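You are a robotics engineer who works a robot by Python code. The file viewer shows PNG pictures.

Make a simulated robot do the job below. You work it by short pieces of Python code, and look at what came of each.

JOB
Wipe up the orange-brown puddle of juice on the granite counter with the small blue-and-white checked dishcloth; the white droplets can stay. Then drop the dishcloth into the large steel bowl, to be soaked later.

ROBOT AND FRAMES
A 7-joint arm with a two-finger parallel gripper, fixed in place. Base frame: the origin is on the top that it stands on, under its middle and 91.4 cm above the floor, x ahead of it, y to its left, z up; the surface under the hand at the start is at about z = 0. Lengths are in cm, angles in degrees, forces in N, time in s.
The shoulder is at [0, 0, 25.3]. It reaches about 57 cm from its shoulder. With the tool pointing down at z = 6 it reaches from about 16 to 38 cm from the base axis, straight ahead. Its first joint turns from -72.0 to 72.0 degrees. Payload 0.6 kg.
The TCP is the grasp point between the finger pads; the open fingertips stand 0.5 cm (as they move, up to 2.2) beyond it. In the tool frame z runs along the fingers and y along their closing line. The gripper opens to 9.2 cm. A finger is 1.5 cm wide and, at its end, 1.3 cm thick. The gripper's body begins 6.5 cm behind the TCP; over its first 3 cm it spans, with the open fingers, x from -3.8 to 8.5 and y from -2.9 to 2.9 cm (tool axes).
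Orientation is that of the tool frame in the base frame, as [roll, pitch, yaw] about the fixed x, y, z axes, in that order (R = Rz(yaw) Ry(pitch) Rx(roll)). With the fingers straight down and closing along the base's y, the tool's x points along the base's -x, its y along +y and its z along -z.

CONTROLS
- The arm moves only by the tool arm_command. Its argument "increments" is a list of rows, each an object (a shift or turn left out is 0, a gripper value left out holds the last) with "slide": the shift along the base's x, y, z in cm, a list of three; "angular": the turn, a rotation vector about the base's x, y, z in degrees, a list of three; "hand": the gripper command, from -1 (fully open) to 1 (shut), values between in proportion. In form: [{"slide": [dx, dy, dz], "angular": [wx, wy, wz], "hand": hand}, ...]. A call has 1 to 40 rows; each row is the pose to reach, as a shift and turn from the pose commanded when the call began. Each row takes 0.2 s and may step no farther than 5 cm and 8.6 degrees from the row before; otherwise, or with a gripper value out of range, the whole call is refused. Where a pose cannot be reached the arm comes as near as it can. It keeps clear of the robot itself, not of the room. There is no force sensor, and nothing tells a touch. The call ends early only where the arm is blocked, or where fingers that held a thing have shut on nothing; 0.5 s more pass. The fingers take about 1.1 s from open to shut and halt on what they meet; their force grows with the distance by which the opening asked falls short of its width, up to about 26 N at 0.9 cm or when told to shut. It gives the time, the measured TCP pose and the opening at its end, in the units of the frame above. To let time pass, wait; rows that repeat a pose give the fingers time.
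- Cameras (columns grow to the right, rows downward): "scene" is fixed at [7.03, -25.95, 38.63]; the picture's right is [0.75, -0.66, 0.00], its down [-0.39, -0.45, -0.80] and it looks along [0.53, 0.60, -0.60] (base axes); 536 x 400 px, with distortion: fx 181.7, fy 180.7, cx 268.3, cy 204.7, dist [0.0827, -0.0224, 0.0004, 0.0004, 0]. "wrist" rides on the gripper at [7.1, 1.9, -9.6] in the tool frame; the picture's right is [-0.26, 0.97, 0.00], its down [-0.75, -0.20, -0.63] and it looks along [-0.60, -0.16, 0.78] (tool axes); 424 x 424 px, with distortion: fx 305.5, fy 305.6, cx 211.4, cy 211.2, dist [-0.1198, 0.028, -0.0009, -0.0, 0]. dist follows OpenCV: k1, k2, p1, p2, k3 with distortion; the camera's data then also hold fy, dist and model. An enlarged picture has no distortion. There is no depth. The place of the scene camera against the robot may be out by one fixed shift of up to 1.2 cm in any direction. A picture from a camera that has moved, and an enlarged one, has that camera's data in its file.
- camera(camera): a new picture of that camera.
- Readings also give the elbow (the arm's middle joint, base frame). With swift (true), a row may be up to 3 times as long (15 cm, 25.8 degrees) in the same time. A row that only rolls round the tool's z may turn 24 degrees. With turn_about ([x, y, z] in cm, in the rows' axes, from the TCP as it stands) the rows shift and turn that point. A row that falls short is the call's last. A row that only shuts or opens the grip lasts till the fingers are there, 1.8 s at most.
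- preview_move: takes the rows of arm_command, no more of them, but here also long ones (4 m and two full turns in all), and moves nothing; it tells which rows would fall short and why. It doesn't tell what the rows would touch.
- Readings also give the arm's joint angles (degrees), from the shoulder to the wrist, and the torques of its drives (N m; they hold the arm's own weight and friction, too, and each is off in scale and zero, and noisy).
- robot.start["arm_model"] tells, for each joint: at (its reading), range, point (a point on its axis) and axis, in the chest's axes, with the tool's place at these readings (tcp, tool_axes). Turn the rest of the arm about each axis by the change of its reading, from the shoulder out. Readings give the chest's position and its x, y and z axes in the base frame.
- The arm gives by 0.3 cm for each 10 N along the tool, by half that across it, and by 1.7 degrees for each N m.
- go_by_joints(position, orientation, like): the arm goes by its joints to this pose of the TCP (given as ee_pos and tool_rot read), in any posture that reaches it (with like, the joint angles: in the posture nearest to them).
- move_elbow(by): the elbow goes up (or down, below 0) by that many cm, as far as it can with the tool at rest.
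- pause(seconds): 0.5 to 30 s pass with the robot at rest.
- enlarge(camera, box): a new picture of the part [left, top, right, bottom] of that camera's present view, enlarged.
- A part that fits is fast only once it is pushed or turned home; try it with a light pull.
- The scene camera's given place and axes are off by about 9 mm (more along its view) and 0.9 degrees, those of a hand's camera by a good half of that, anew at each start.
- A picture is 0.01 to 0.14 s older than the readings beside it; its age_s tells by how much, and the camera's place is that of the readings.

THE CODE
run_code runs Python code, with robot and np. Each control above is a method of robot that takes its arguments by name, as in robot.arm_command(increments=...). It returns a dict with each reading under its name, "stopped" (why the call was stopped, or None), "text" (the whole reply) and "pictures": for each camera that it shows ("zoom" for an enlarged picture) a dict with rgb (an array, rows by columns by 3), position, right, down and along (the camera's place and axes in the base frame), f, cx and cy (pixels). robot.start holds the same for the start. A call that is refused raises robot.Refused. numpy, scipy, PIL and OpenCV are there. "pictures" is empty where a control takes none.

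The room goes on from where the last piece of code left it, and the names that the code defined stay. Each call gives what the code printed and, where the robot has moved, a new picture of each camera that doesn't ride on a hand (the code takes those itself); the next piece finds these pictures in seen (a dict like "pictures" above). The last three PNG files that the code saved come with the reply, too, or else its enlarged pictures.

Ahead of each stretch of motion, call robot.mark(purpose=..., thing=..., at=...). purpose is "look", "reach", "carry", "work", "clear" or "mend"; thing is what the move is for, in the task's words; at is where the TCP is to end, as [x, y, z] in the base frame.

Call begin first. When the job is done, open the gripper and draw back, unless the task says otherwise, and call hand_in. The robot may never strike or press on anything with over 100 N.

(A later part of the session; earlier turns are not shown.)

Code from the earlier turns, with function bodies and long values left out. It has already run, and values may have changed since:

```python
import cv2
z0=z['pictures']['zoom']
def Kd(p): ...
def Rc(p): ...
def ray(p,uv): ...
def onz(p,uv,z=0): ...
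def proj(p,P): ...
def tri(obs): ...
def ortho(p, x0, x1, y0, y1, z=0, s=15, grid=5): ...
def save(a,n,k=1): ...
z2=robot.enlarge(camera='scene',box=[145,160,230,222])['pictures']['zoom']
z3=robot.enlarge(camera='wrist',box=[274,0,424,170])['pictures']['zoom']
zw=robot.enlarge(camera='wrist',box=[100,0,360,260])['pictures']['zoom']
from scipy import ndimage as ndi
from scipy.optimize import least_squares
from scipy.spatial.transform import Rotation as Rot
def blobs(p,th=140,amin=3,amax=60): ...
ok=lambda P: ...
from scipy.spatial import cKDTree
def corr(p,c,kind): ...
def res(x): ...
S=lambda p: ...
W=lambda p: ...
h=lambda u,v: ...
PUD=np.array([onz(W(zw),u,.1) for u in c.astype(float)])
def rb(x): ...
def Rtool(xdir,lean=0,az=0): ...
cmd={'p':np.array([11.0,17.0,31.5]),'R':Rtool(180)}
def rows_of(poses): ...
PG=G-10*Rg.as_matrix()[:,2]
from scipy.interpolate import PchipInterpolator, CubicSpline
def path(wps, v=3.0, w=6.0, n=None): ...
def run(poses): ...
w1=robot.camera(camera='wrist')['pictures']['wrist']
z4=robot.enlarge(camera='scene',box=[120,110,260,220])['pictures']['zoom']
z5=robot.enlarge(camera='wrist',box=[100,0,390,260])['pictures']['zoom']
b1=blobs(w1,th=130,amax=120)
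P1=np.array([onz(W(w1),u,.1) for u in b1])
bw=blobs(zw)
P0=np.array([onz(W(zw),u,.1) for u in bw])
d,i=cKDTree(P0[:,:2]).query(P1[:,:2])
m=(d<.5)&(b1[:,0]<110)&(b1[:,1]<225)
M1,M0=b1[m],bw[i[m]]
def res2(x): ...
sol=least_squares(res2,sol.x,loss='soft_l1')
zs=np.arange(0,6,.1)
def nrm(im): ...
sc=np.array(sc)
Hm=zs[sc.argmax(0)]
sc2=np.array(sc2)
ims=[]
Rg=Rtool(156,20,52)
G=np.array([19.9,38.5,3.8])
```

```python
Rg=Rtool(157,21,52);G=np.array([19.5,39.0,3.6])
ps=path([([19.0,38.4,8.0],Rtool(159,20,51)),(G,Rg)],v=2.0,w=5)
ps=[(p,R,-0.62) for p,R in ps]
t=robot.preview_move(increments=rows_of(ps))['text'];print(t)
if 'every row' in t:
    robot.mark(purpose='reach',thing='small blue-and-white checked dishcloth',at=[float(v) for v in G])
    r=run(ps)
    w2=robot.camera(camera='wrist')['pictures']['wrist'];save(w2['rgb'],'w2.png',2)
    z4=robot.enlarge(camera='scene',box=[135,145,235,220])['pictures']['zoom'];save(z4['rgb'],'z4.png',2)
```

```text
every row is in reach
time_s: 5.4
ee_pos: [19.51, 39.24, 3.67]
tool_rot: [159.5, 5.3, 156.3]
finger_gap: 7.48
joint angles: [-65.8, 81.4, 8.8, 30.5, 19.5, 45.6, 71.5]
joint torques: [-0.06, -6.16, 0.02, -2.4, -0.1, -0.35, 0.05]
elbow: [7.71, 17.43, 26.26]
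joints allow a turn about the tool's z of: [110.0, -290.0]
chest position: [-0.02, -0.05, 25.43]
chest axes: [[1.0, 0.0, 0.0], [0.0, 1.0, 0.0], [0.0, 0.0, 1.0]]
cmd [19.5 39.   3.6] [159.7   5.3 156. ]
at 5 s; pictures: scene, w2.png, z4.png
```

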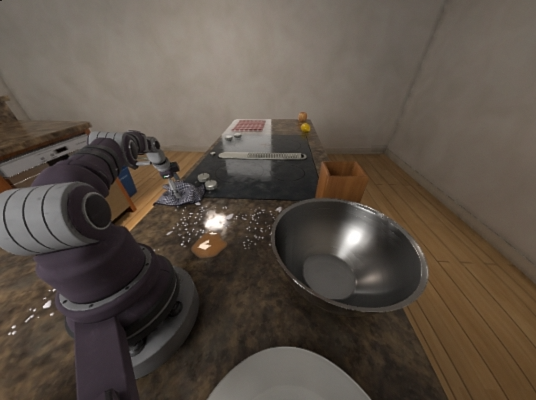

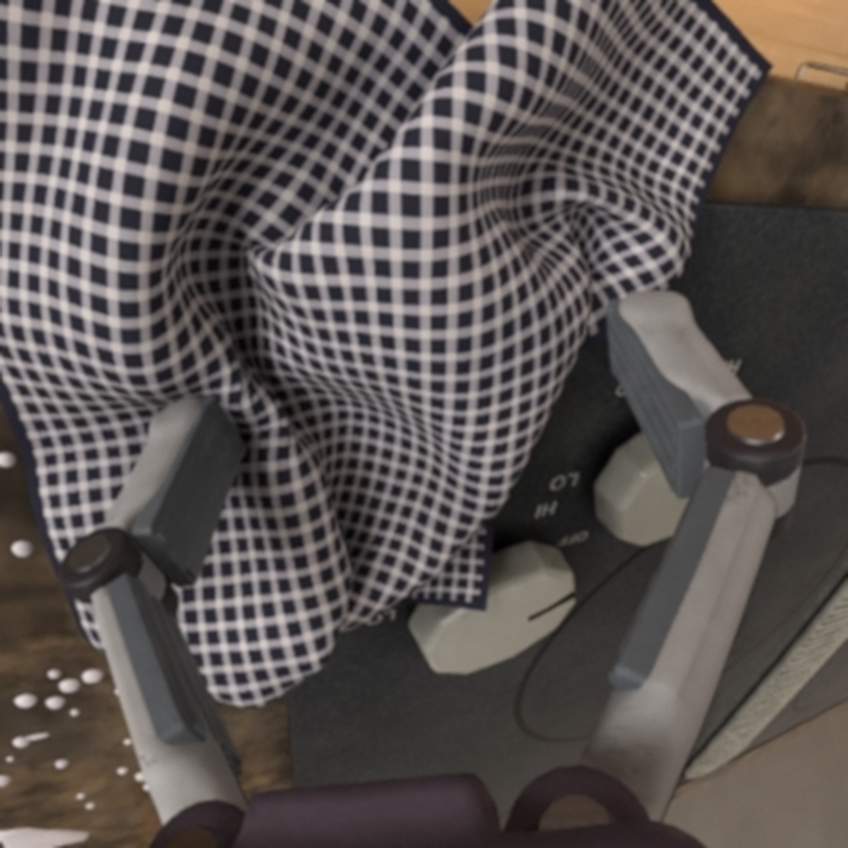

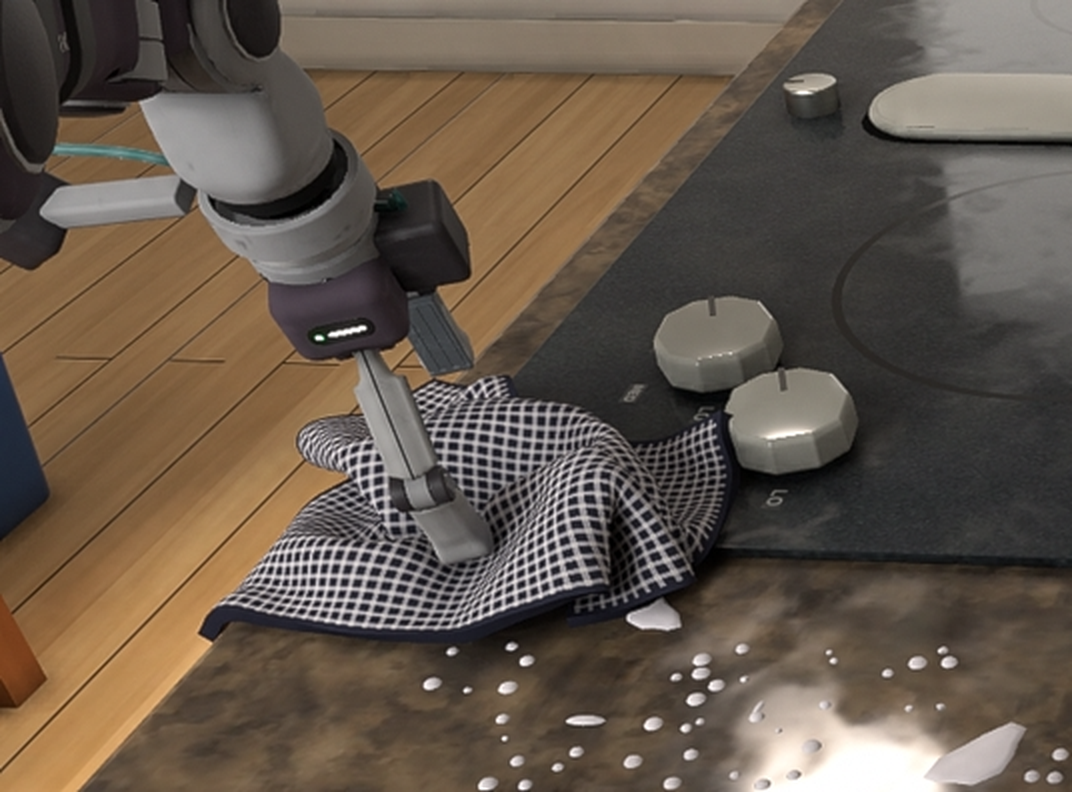

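```python
r=run([(G,Rg,1.0)])
w3=robot.camera(camera='wrist')['pictures']['wrist'];save(w3['rgb'],'w3.png',2)
z4=robot.enlarge(camera='scene',box=[135,145,235,220])['pictures']['zoom'];save(z4['rgb'],'z4.png',2)
```

```text
time_s: 7.4
ee_pos: [19.54, 39.15, 3.77]
tool_rot: [159.6, 5.3, 156.0]
finger_gap: 0.18
joint angles: [-65.7, 81.3, 8.9, 30.7, 19.7, 45.5, 71.6]
joint torques: [-0.41, -6.03, -0.25, -2.63, -0.05, -0.2, 0.07]
elbow: [7.62, 17.85, 25.94]
joints allow a turn about the tool's z of: [110.0, -290.0]
chest position: [-0.02, -0.05, 25.43]
chest axes: [[1.0, 0.0, 0.0], [0.0, 1.0, 0.0], [0.0, 0.0, 1.0]]
cmd [19.5 39.   3.6] [159.7   5.3 156. ]
at 7 s; pictures: scene, w3.png, z4.png
```

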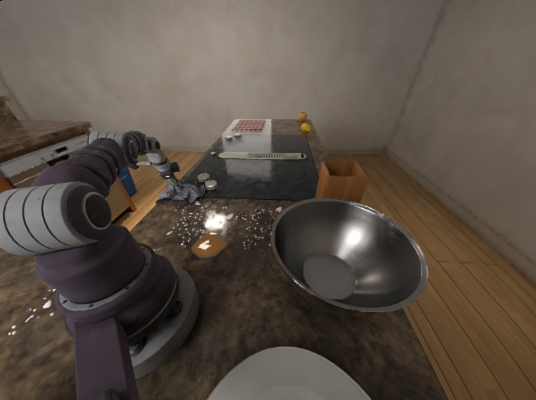

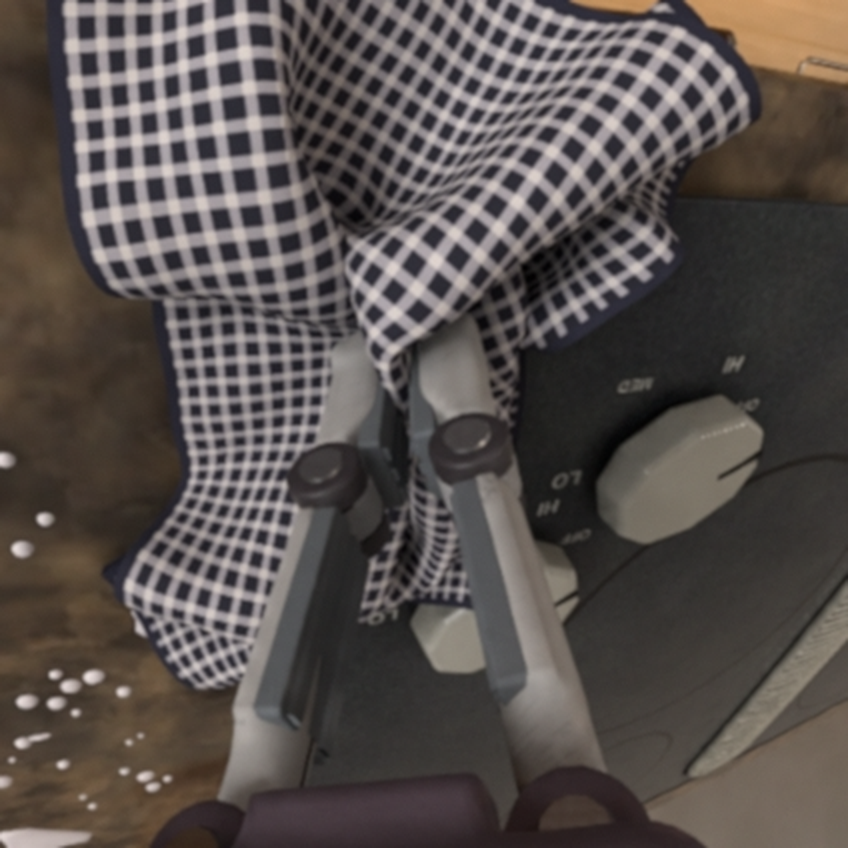

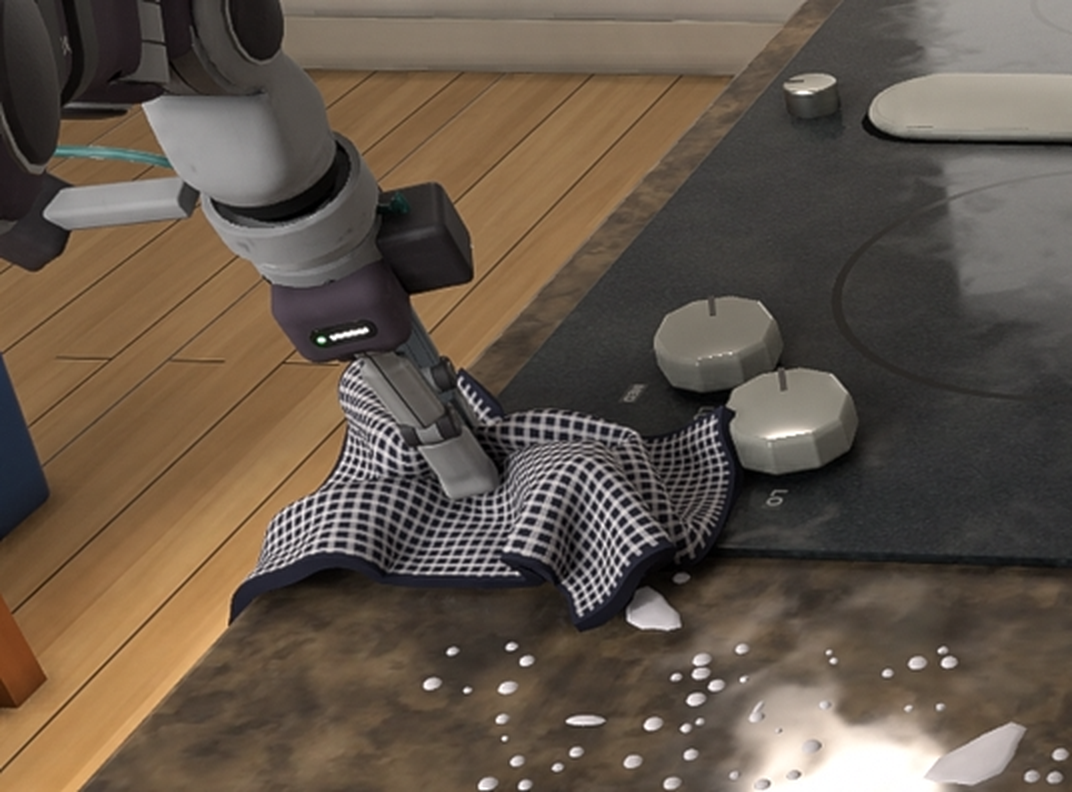

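```python
robot.mark(purpose='carry',thing='dishcloth, to the puddle of juice',at=[16.5,15,13])
ps=path([([18.0,35.5,10.5],Rtool(156,18,52)),([17,27,14.5],Rtool(143,9,50)),([16.5,15,13],Rtool(120))],v=2.6,w=6)
r=run(ps)
w4=robot.camera(camera='wrist')['pictures']['wrist'];save(w4['rgb'],'w4.png',2)
z4=robot.enlarge(camera='scene',box=[130,145,290,270])['pictures']['zoom'];save(z4['rgb'],'z4.png',2)
```

```text
time_s: 10.8
ee_pos: [16.57, 15.06, 13.03]
tool_rot: [179.8, 0.1, 119.9]
finger_gap: 0.18
joint angles: [-17.6, 16.8, 31.2, 119.2, 12.5, 45.5, 98.7]
joint torques: [0.16, -3.15, 0.39, -1.72, -0.04, -0.1, 0.06]
elbow: [6.7, 3.53, 43.02]
joints allow a turn about the tool's z of: [80.0, -270.0]
chest position: [-0.02, -0.05, 25.43]
chest axes: [[1.0, 0.0, 0.0], [0.0, 1.0, 0.0], [0.0, 0.0, 1.0]]
cmd [16.5 15.  13. ] [-180.    0.  120.]
at 11 s; pictures: scene, w4.png, z4.png
```

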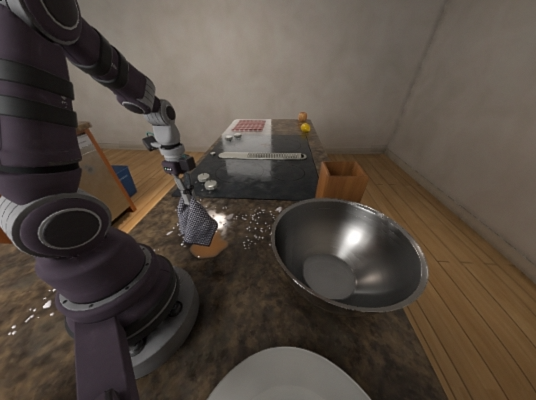

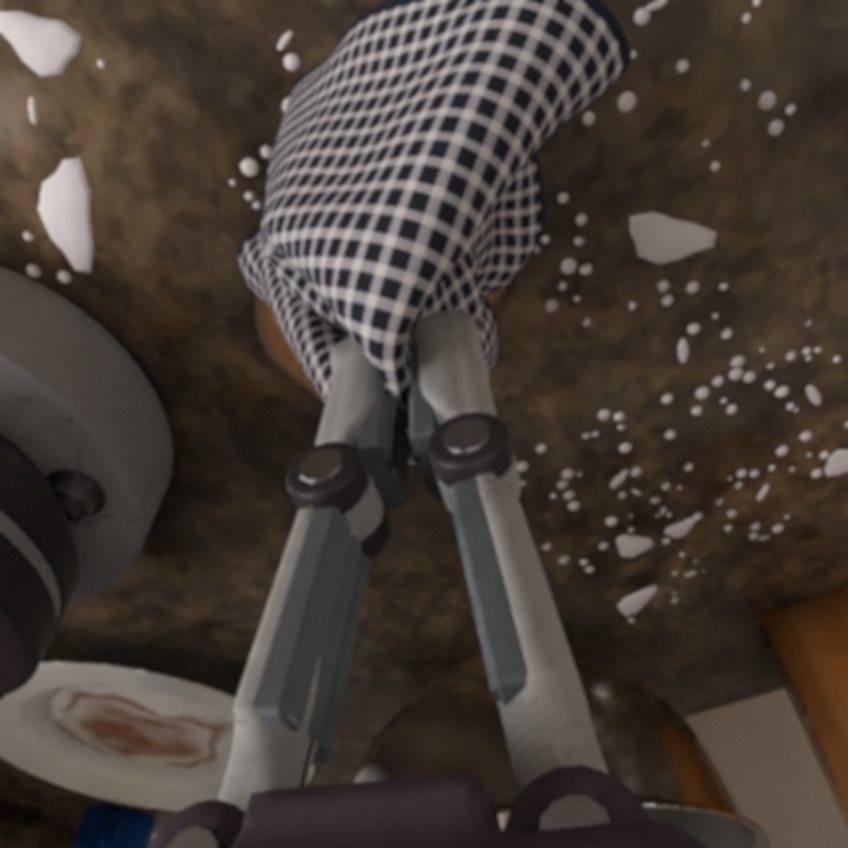

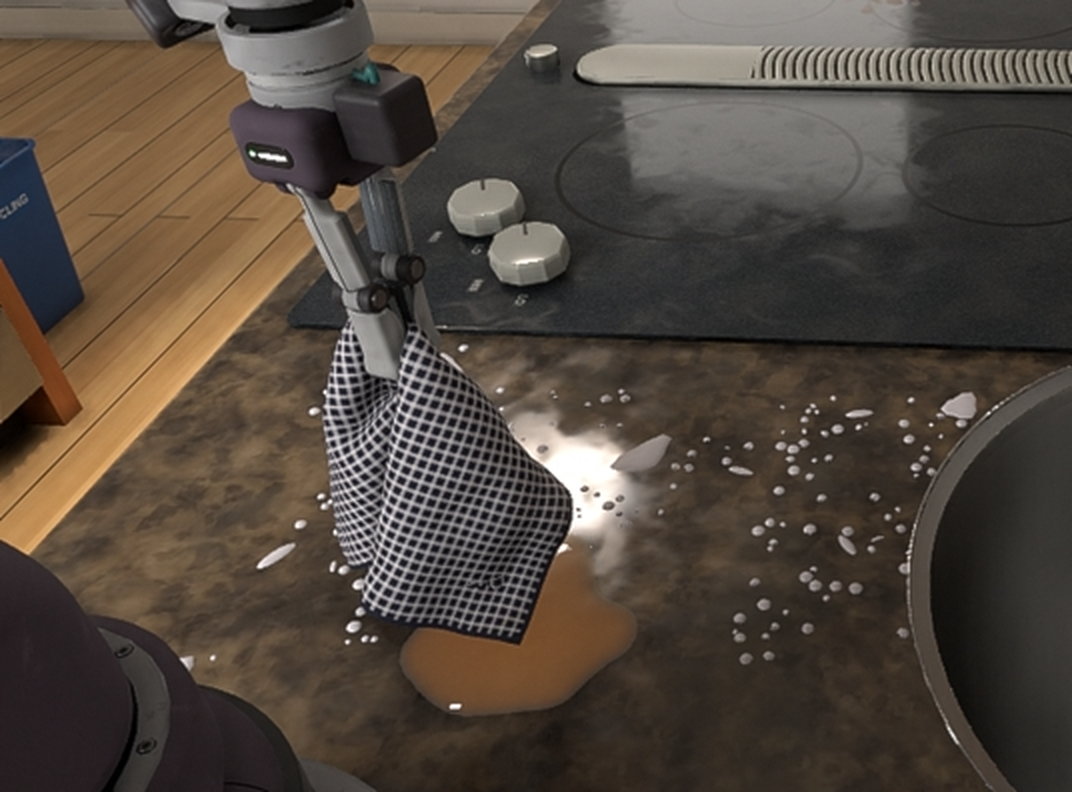

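```python
Rm=Rot.from_euler('xyz',r['tool_rot'],degrees=True).as_matrix()
for e in (1,1.5,2,2.2):print(e,proj(S(z4),np.array(r['ee_pos'])+Rm@[0,-1.0,e])*2,proj(W(w4),np.array(r['ee_pos'])+Rm@[.75,-.6,e])*2)
Rw=Rtool(115)
ps=path([([15.9,11.8,10.5],Rtool(117)),([15.8,10.0,6.5],Rw),([15.8,8.5,3.8],Rw)],v=1.3)
t=robot.preview_move(increments=rows_of(ps))['text'];print(t)
if 'every row' in t:
    robot.mark(purpose='work',thing='wipe the orange-brown puddle of juice with the dishcloth',at=[15.8,8.5,3.8])
    r=run(ps)
    w5=robot.camera(camera='wrist')['pictures']['wrist'];save(w5['rgb'],'w5.png',2)
    z6=robot.enlarge(camera='scene',box=[150,190,270,280])['pictures']['zoom'];save(z6['rgb'],'z6.png',2)
```

```text
1 [[395.74593174 353.8949678 ]] [[378.89971896 363.18301263]]
1.5 [[399.07450831 363.71585064]] [[380.22782979 350.08238878]]
2 [[402.36094595 373.41240366]] [[381.4799679 337.7803411]]
2.2 [[403.66390091 377.25674004]] [[381.9609087 333.0677407]]
every row is in reach
time_s: 13.9
ee_pos: [15.65, 8.72, 3.92]
tool_rot: [179.8, -0.1, 115.1]
finger_gap: 0.18
joint angles: [-8.0, 33.5, 25.9, 136.8, 14.2, 11.9, 92.0]
joint torques: [0.37, -2.75, 0.2, -0.51, 0.0, -0.08, 0.01]
elbow: [11.75, 2.72, 40.05]
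joints allow a turn about the tool's z of: [80.0, -260.0]
chest position: [-0.02, -0.05, 25.43]
chest axes: [[1.0, 0.0, 0.0], [0.0, 1.0, 0.0], [0.0, 0.0, 1.0]]
cmd [15.8  8.5  3.8] [180.   0. 115.]
at 14 s; pictures: scene, w5.png, z6.png
```

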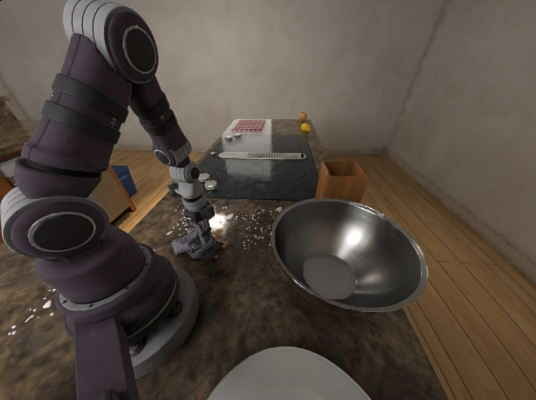

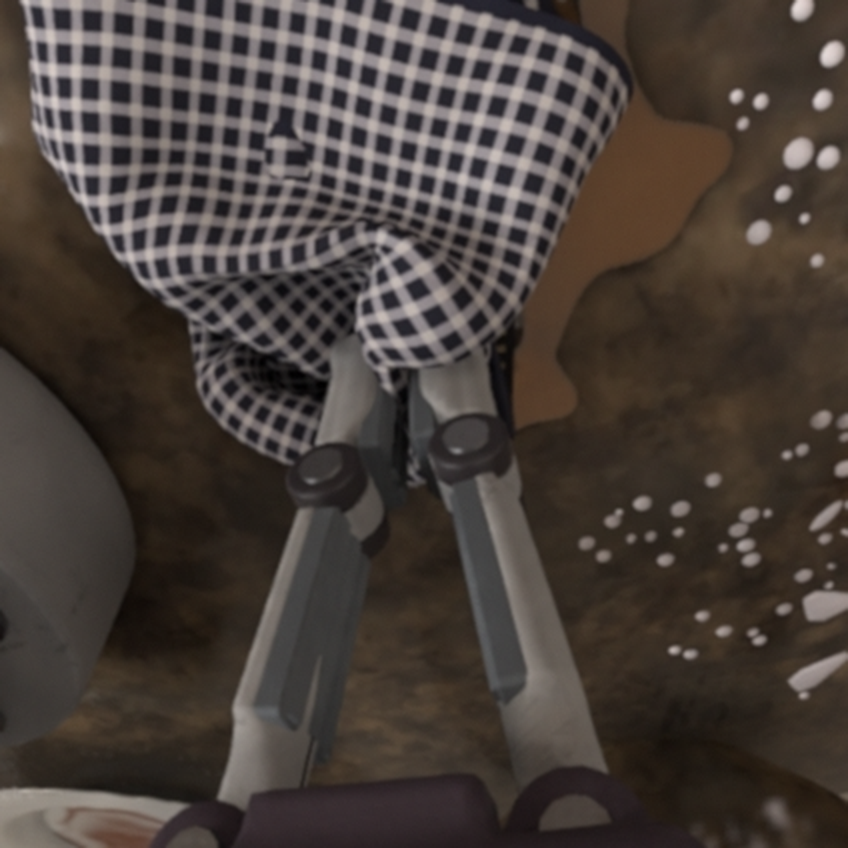

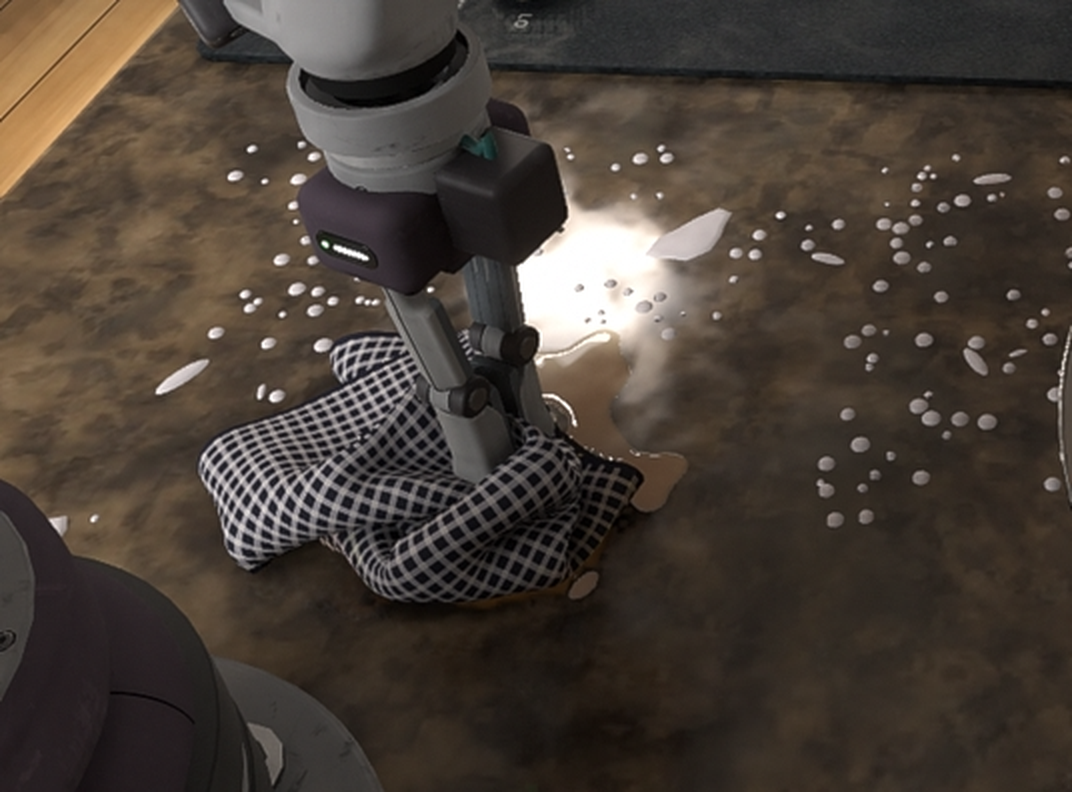

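```python
def omap(p,s=22):
    im=ortho(p,5,28,-3,22,z=.1,s=s)
    pts=np.stack([(22-PUD[:,1])*s,(28-PUD[:,0])*s],1).astype(np.int32)
    for q in pts[::6]:cv2.circle(im,tuple(int(v) for v in q),1,(0,255,255),-1)
    return im
save(np.hstack([omap(W(w5)),omap(S(z6))]),'o.png')
zz=3.2
pts=[(17.5,6.5),(20.3,7),(21.3,10.2),(20.3,13.8),(17,15.5),(14,13.3),(13.6,9.5),(15,6),(18,5.3),(20.5,8),(21,12),(19.5,16)]
ps=path([([x,y,zz],Rw) for x,y in pts],v=1.2);print(len(ps))
print(robot.preview_move(increments=rows_of(ps))['text'])
```

```text
39
every row is in reach
at 14 s; pictures: scene, o.png
```

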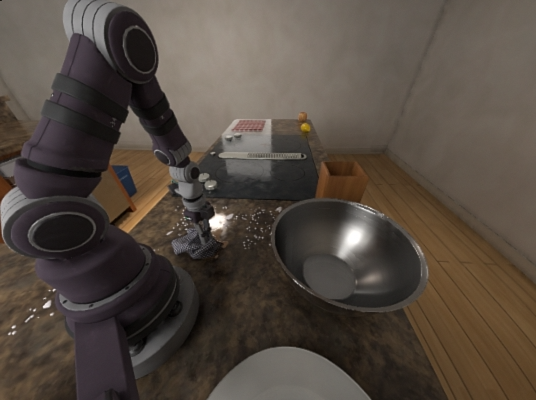

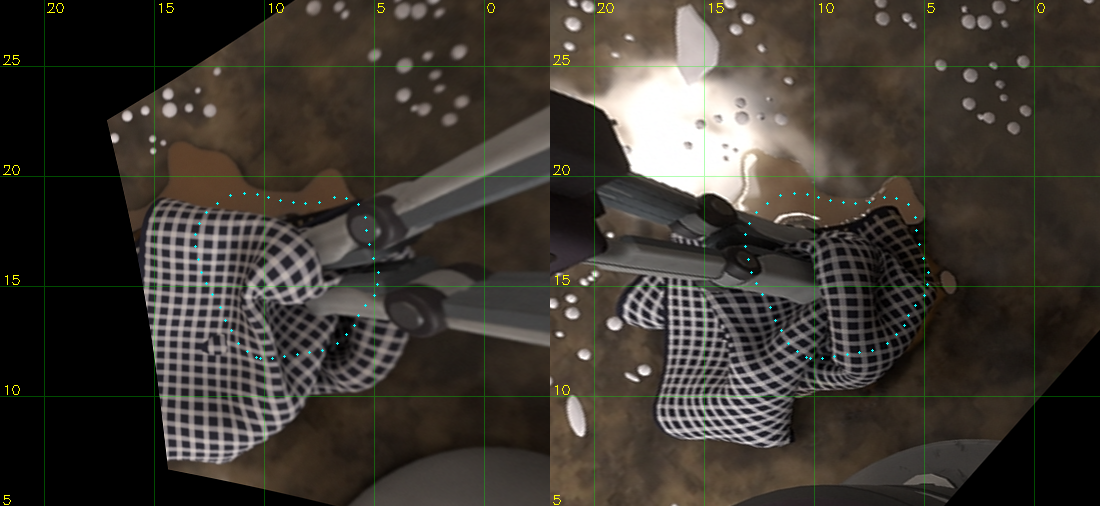

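```python
pts=[(16.8,5.3),(20.3,5.2),(22.3,9),(22.6,13.8),(19.5,17.8)]
ps=path([([x,y,zz],Rw) for x,y in pts],v=1.0);print(len(ps))
robot.mark(purpose='work',thing='wipe the orange-brown puddle of juice with the dishcloth',at=[19.5,17.8,zz])
r=run(ps)
def look():
    global w5,z6
    w5=robot.camera(camera='wrist')['pictures']['wrist'];save(w5['rgb'],'w5.png',2)
    z6=robot.enlarge(camera='scene',box=[150,190,270,280])['pictures']['zoom'];save(z6['rgb'],'z6.png',2)
    save(np.hstack([omap(W(w5)),omap(S(z6))]),'o.png')
look()
```

```text
24
time_s: 19.0
ee_pos: [19.61, 17.93, 3.36]
tool_rot: [179.8, 0.0, 115.1]
finger_gap: 0.18
joint angles: [-24.2, 48.8, 28.8, 104.5, 24.3, 28.1, 97.0]
joint torques: [-0.17, -4.3, 1.1, -1.15, -0.05, -0.01, 0.08]
elbow: [13.64, 7.12, 36.48]
joints allow a turn about the tool's z of: [80.0, -290.0]
chest position: [-0.02, -0.05, 25.43]
chest axes: [[1.0, 0.0, 0.0], [0.0, 1.0, 0.0], [0.0, 0.0, 1.0]]
cmd [19.5 17.8  3.2] [180.   0. 115.]
at 19 s; pictures: scene, w5.png, z6.png, o.png
```

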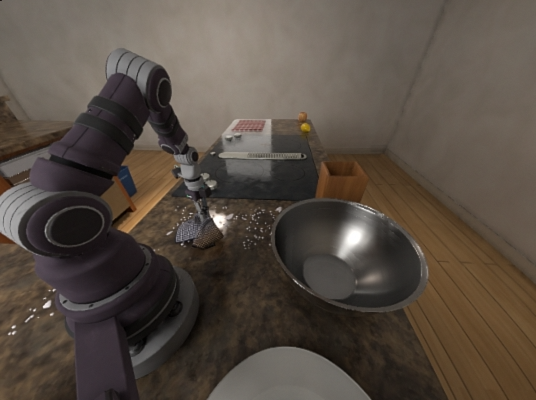

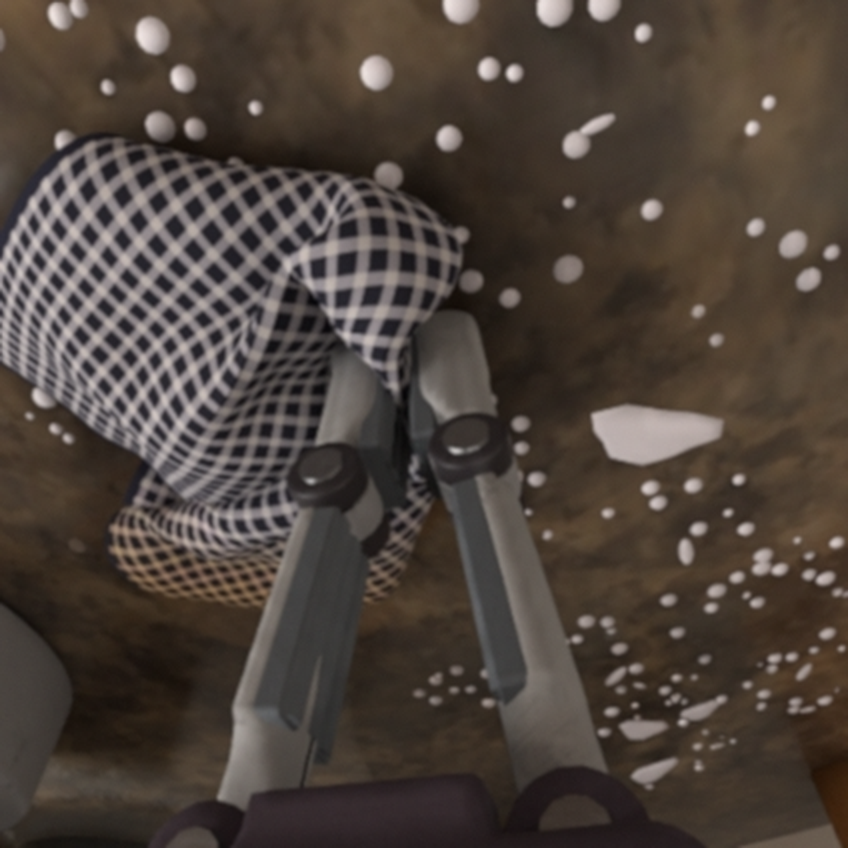

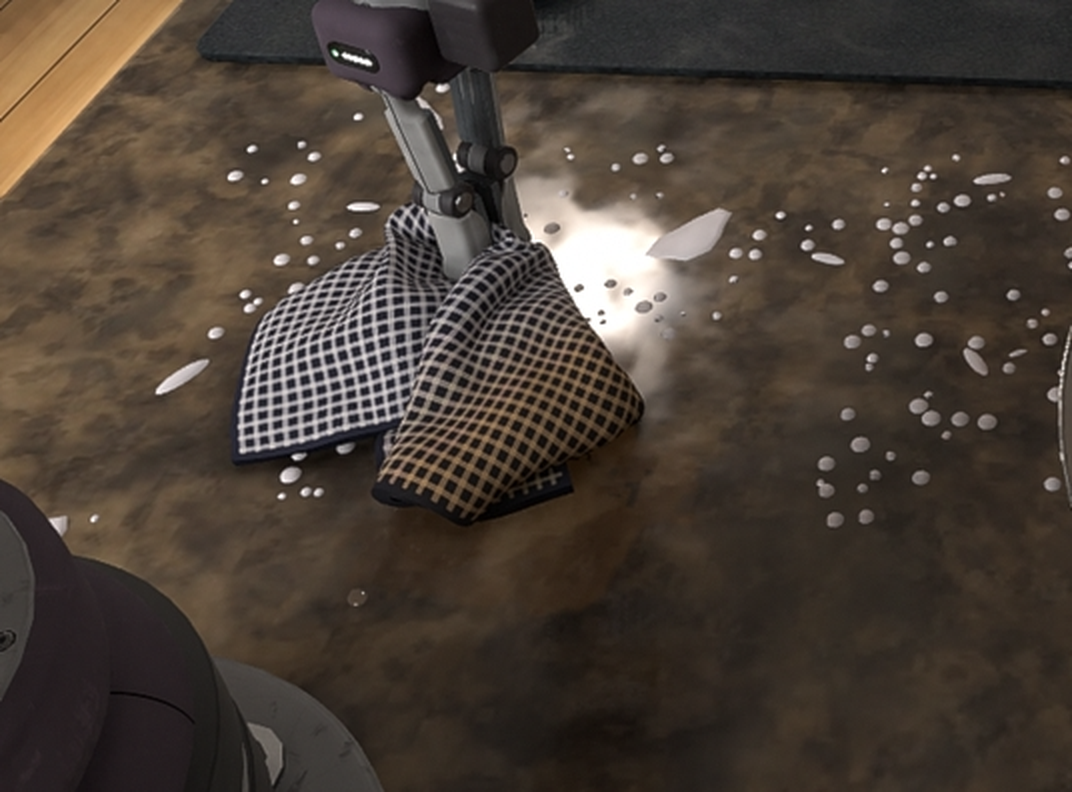

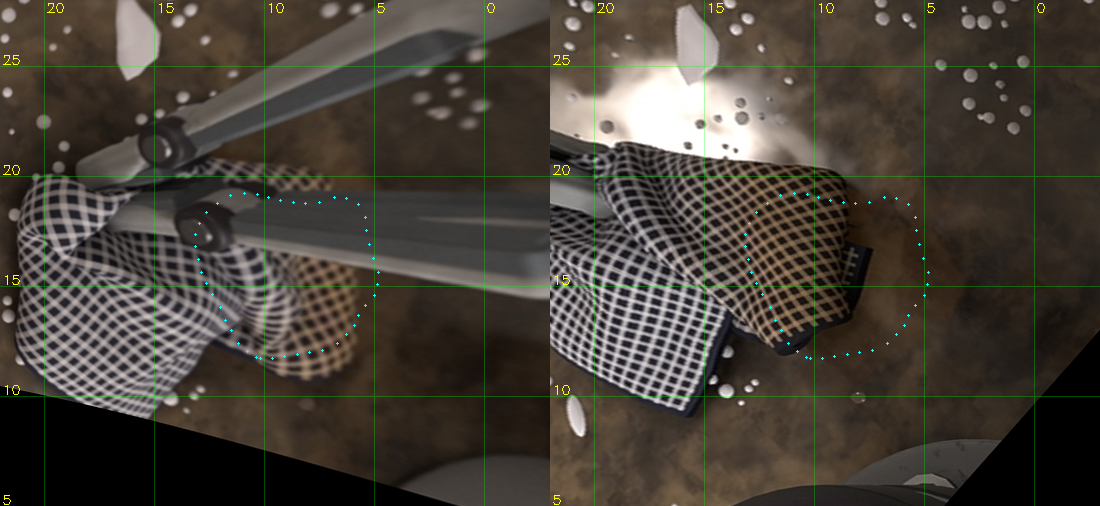

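```python
zz=2.8
wp=[([15.3,17.2,zz],Rw),([11.8,13.3,zz],Rtool(115,-5,45)),([11.2,8.8,zz],Rtool(112,-8,38)),([13.8,5.0,zz],Rtool(108,-5,25)),([17.2,2.2,zz],Rtool(105)),([21,1.8,zz],Rtool(105)),([23,4.5,zz],Rtool(105))]
ps=path(wp,v=1.0,w=4);print(len(ps))
t=robot.preview_move(increments=rows_of(ps))['text'];print(t)
if 'every row' in t:
    robot.mark(purpose='work',thing='wipe the orange-brown puddle of juice with the dishcloth',at=[23,4.5,zz])
    r=run(ps);look()
```

```text
33
every row is in reach
time_s: 26.0
ee_pos: [22.9, 4.59, 2.89]
tool_rot: [179.8, 0.1, 105.1]
finger_gap: 0.18
joint angles: [2.4, 42.7, 19.3, 116.9, 14.1, 21.2, 81.6]
joint torques: [-0.18, -3.71, 0.67, -1.32, -0.08, -0.01, 0.06]
elbow: [14.63, 0.29, 37.96]
joints allow a turn about the tool's z of: [100.0, -260.0]
chest position: [-0.02, -0.05, 25.43]
chest axes: [[1.0, 0.0, 0.0], [0.0, 1.0, 0.0], [0.0, 0.0, 1.0]]
cmd [23.   4.5  2.8] [180.   0. 105.]
at 26 s; pictures: scene, w5.png, z6.png, o.png
```

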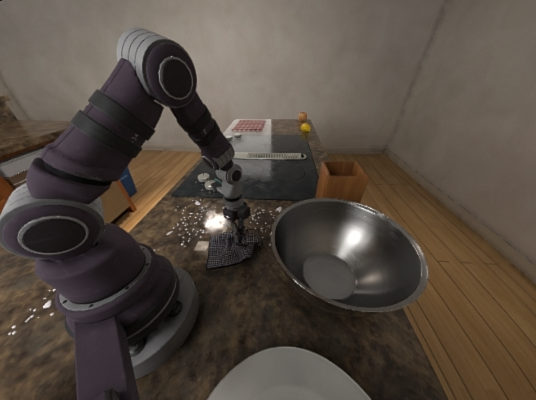

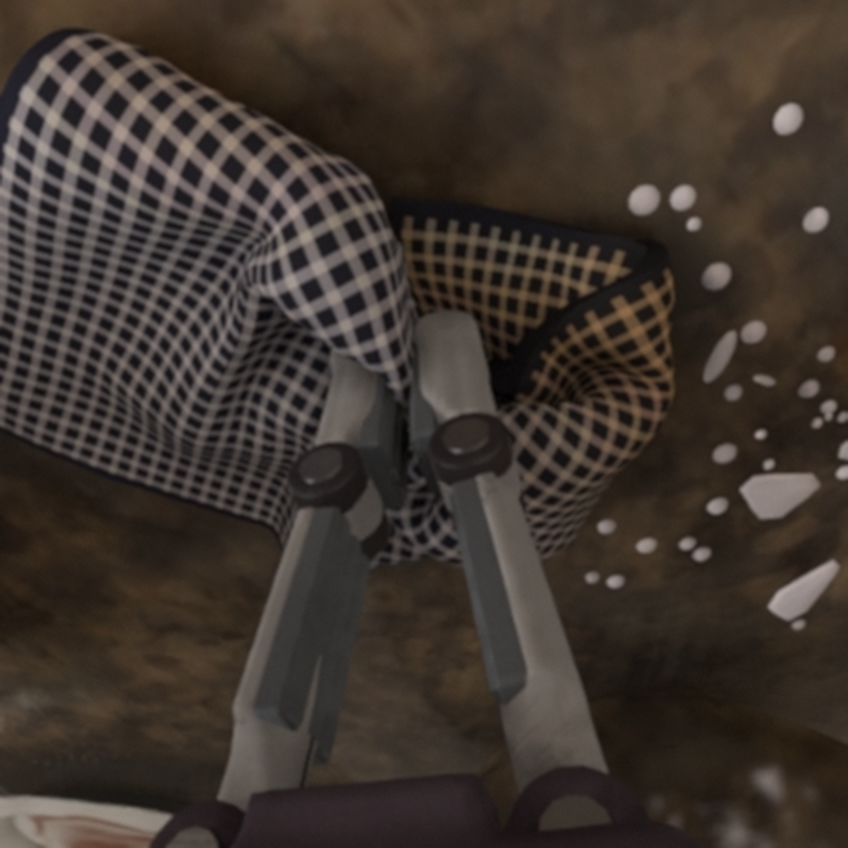

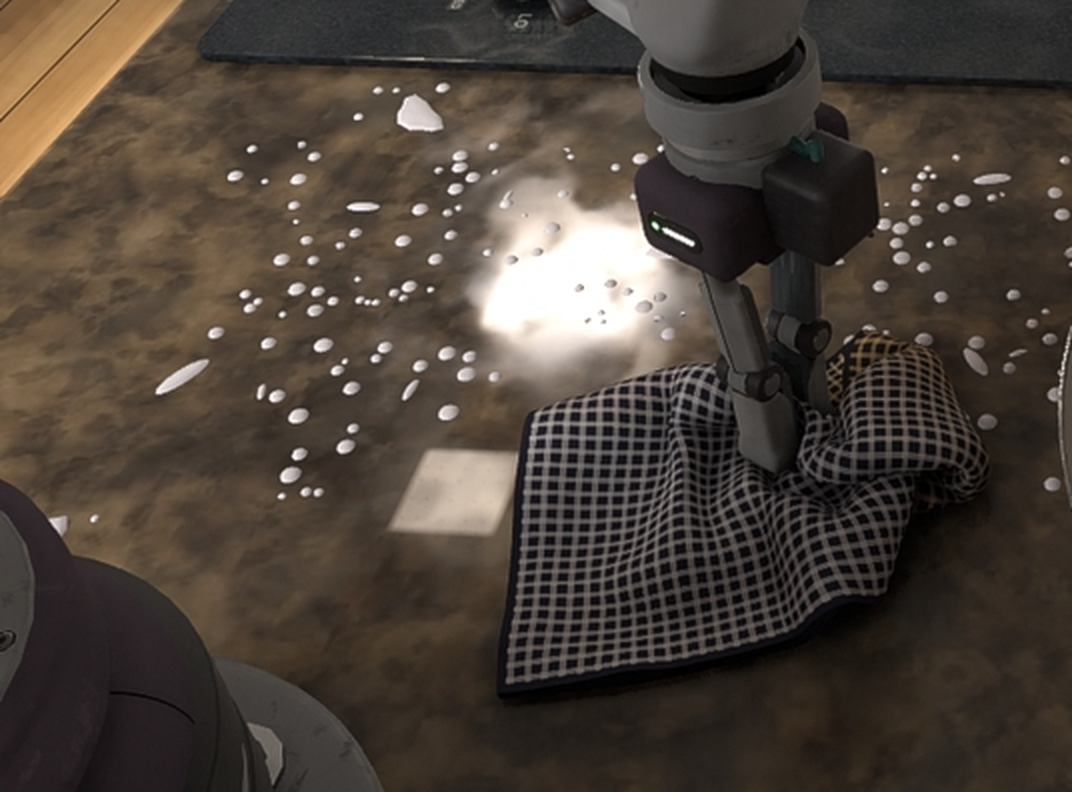

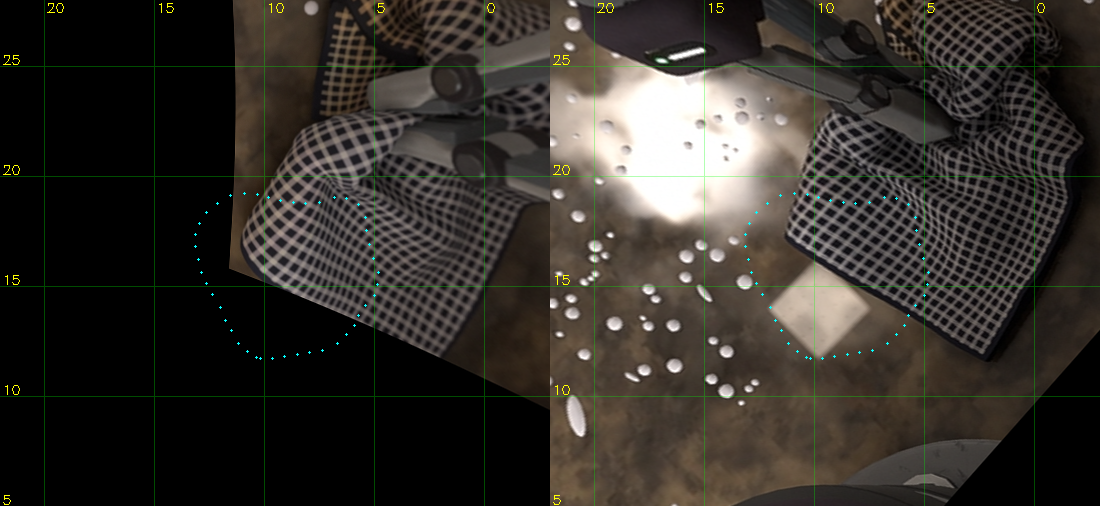

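```python
z7=robot.enlarge(camera='scene',box=[140,150,290,280])['pictures']['zoom']
def chroma(p):
    a=ndi.gaussian_filter(p['rgb'].astype(float),(1.5,1.5,0))+1
    c=a[...,0]/a[...,1]
    return cv2.applyColorMap((np.clip((c-1.05)/.45,0,1)*255).astype(np.uint8),cv2.COLORMAP_TURBO)[...,::-1]
en=lambda p:(np.clip(p['rgb']/140.,0,1)*255).astype(np.uint8)
sl=np.s_[170:396,90:400]
save(np.vstack([np.hstack([en(z0)[sl],en(z7)[sl]]),np.hstack([chroma(z0)[sl],chroma(z7)[sl]])]),'c.png',2)
z8=robot.enlarge(camera='scene',box=[175,220,235,268])['pictures']['zoom'];save(en(z8),'z8.png',2)
```

```text
at 26 s; pictures: c.png, z8.png
```

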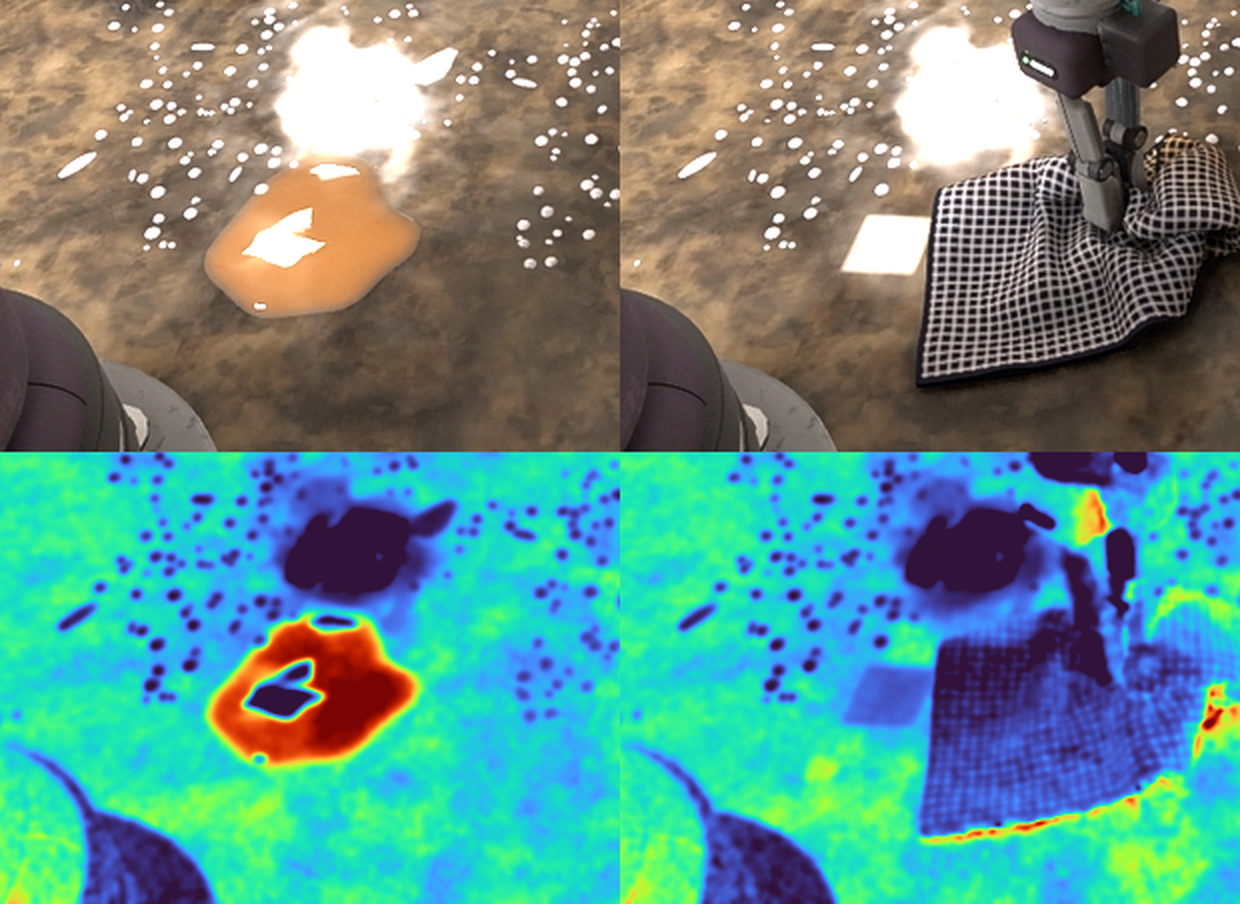

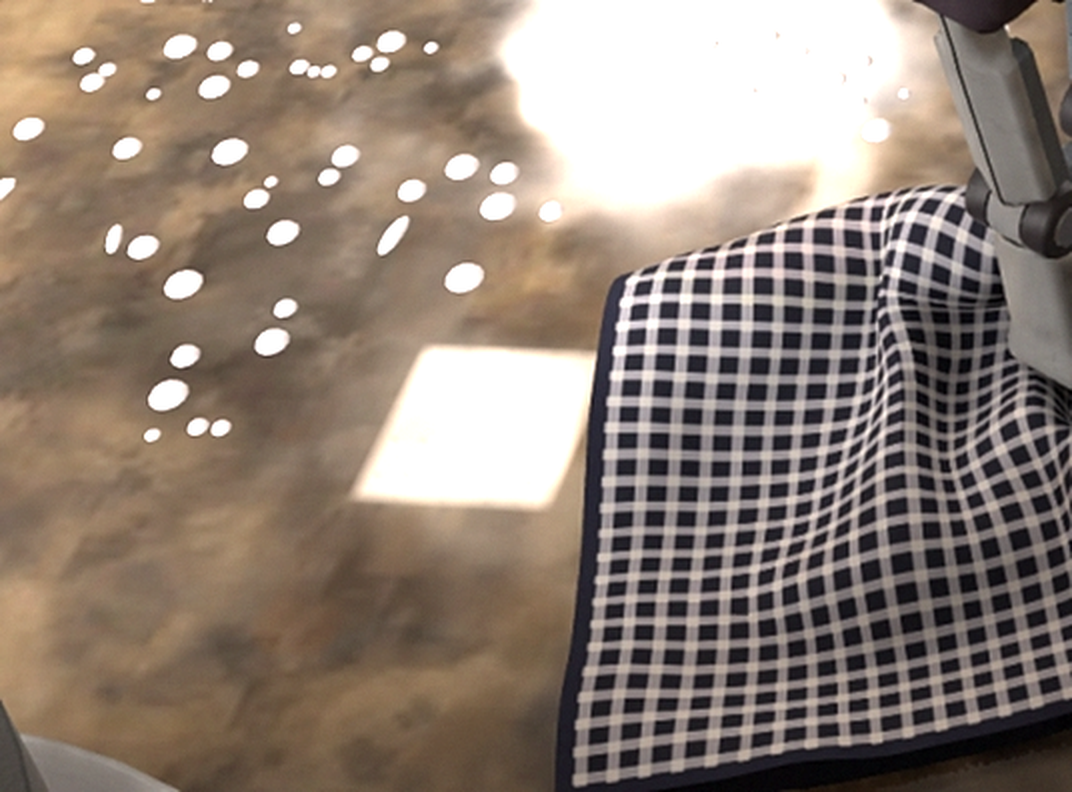

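```python
zz=2.7
wp=[([21.5,8,zz],Rtool(105)),([17.8,10.5,zz],Rtool(107)),([15.3,14.5,zz],Rtool(112)),([16,19,zz],Rtool(118)),([19,23,zz],Rtool(122))]
ps=path(wp,v=1.0,w=4);print(len(ps))
t=robot.preview_move(increments=rows_of(ps))['text'];print(t)
def check():
    global z7,z6,w5
    z7=robot.enlarge(camera='scene',box=[140,150,290,280])['pictures']['zoom']
    w5=robot.camera(camera='wrist')['pictures']['wrist'];save(w5['rgb'],'w5.png',2)
    z6=robot.enlarge(camera='scene',box=[150,190,270,280])['pictures']['zoom'];save(z6['rgb'],'z6.png',2)
    save(np.vstack([np.hstack([en(z0)[sl],en(z7)[sl]]),np.hstack([chroma(z0)[sl],chroma(z7)[sl]])]),'c.png',2)
if 'every row' in t:
    robot.mark(purpose='work',thing='wipe the orange-brown puddle of juice with the dishcloth',at=[19,23,zz])
    r=run(ps);check()
```

```text
26
every row is in reach
time_s: 31.5
ee_pos: [18.98, 23.23, 2.75]
tool_rot: [179.9, 0.2, 121.7]
finger_gap: 0.18
joint angles: [-36.0, 57.1, 27.8, 87.5, 28.8, 35.1, 92.6]
joint torques: [-0.17, -4.66, 0.81, -1.66, -0.06, -0.13, -0.03]
elbow: [13.25, 11.06, 34.07]
joints allow a turn about the tool's z of: [110.0, -300.0]
chest position: [-0.02, -0.05, 25.43]
chest axes: [[1.0, 0.0, 0.0], [0.0, 1.0, 0.0], [0.0, 0.0, 1.0]]
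cmd [19.  23.   2.7] [180.   0. 122.]
at 32 s; pictures: scene, w5.png, z6.png, c.png
```

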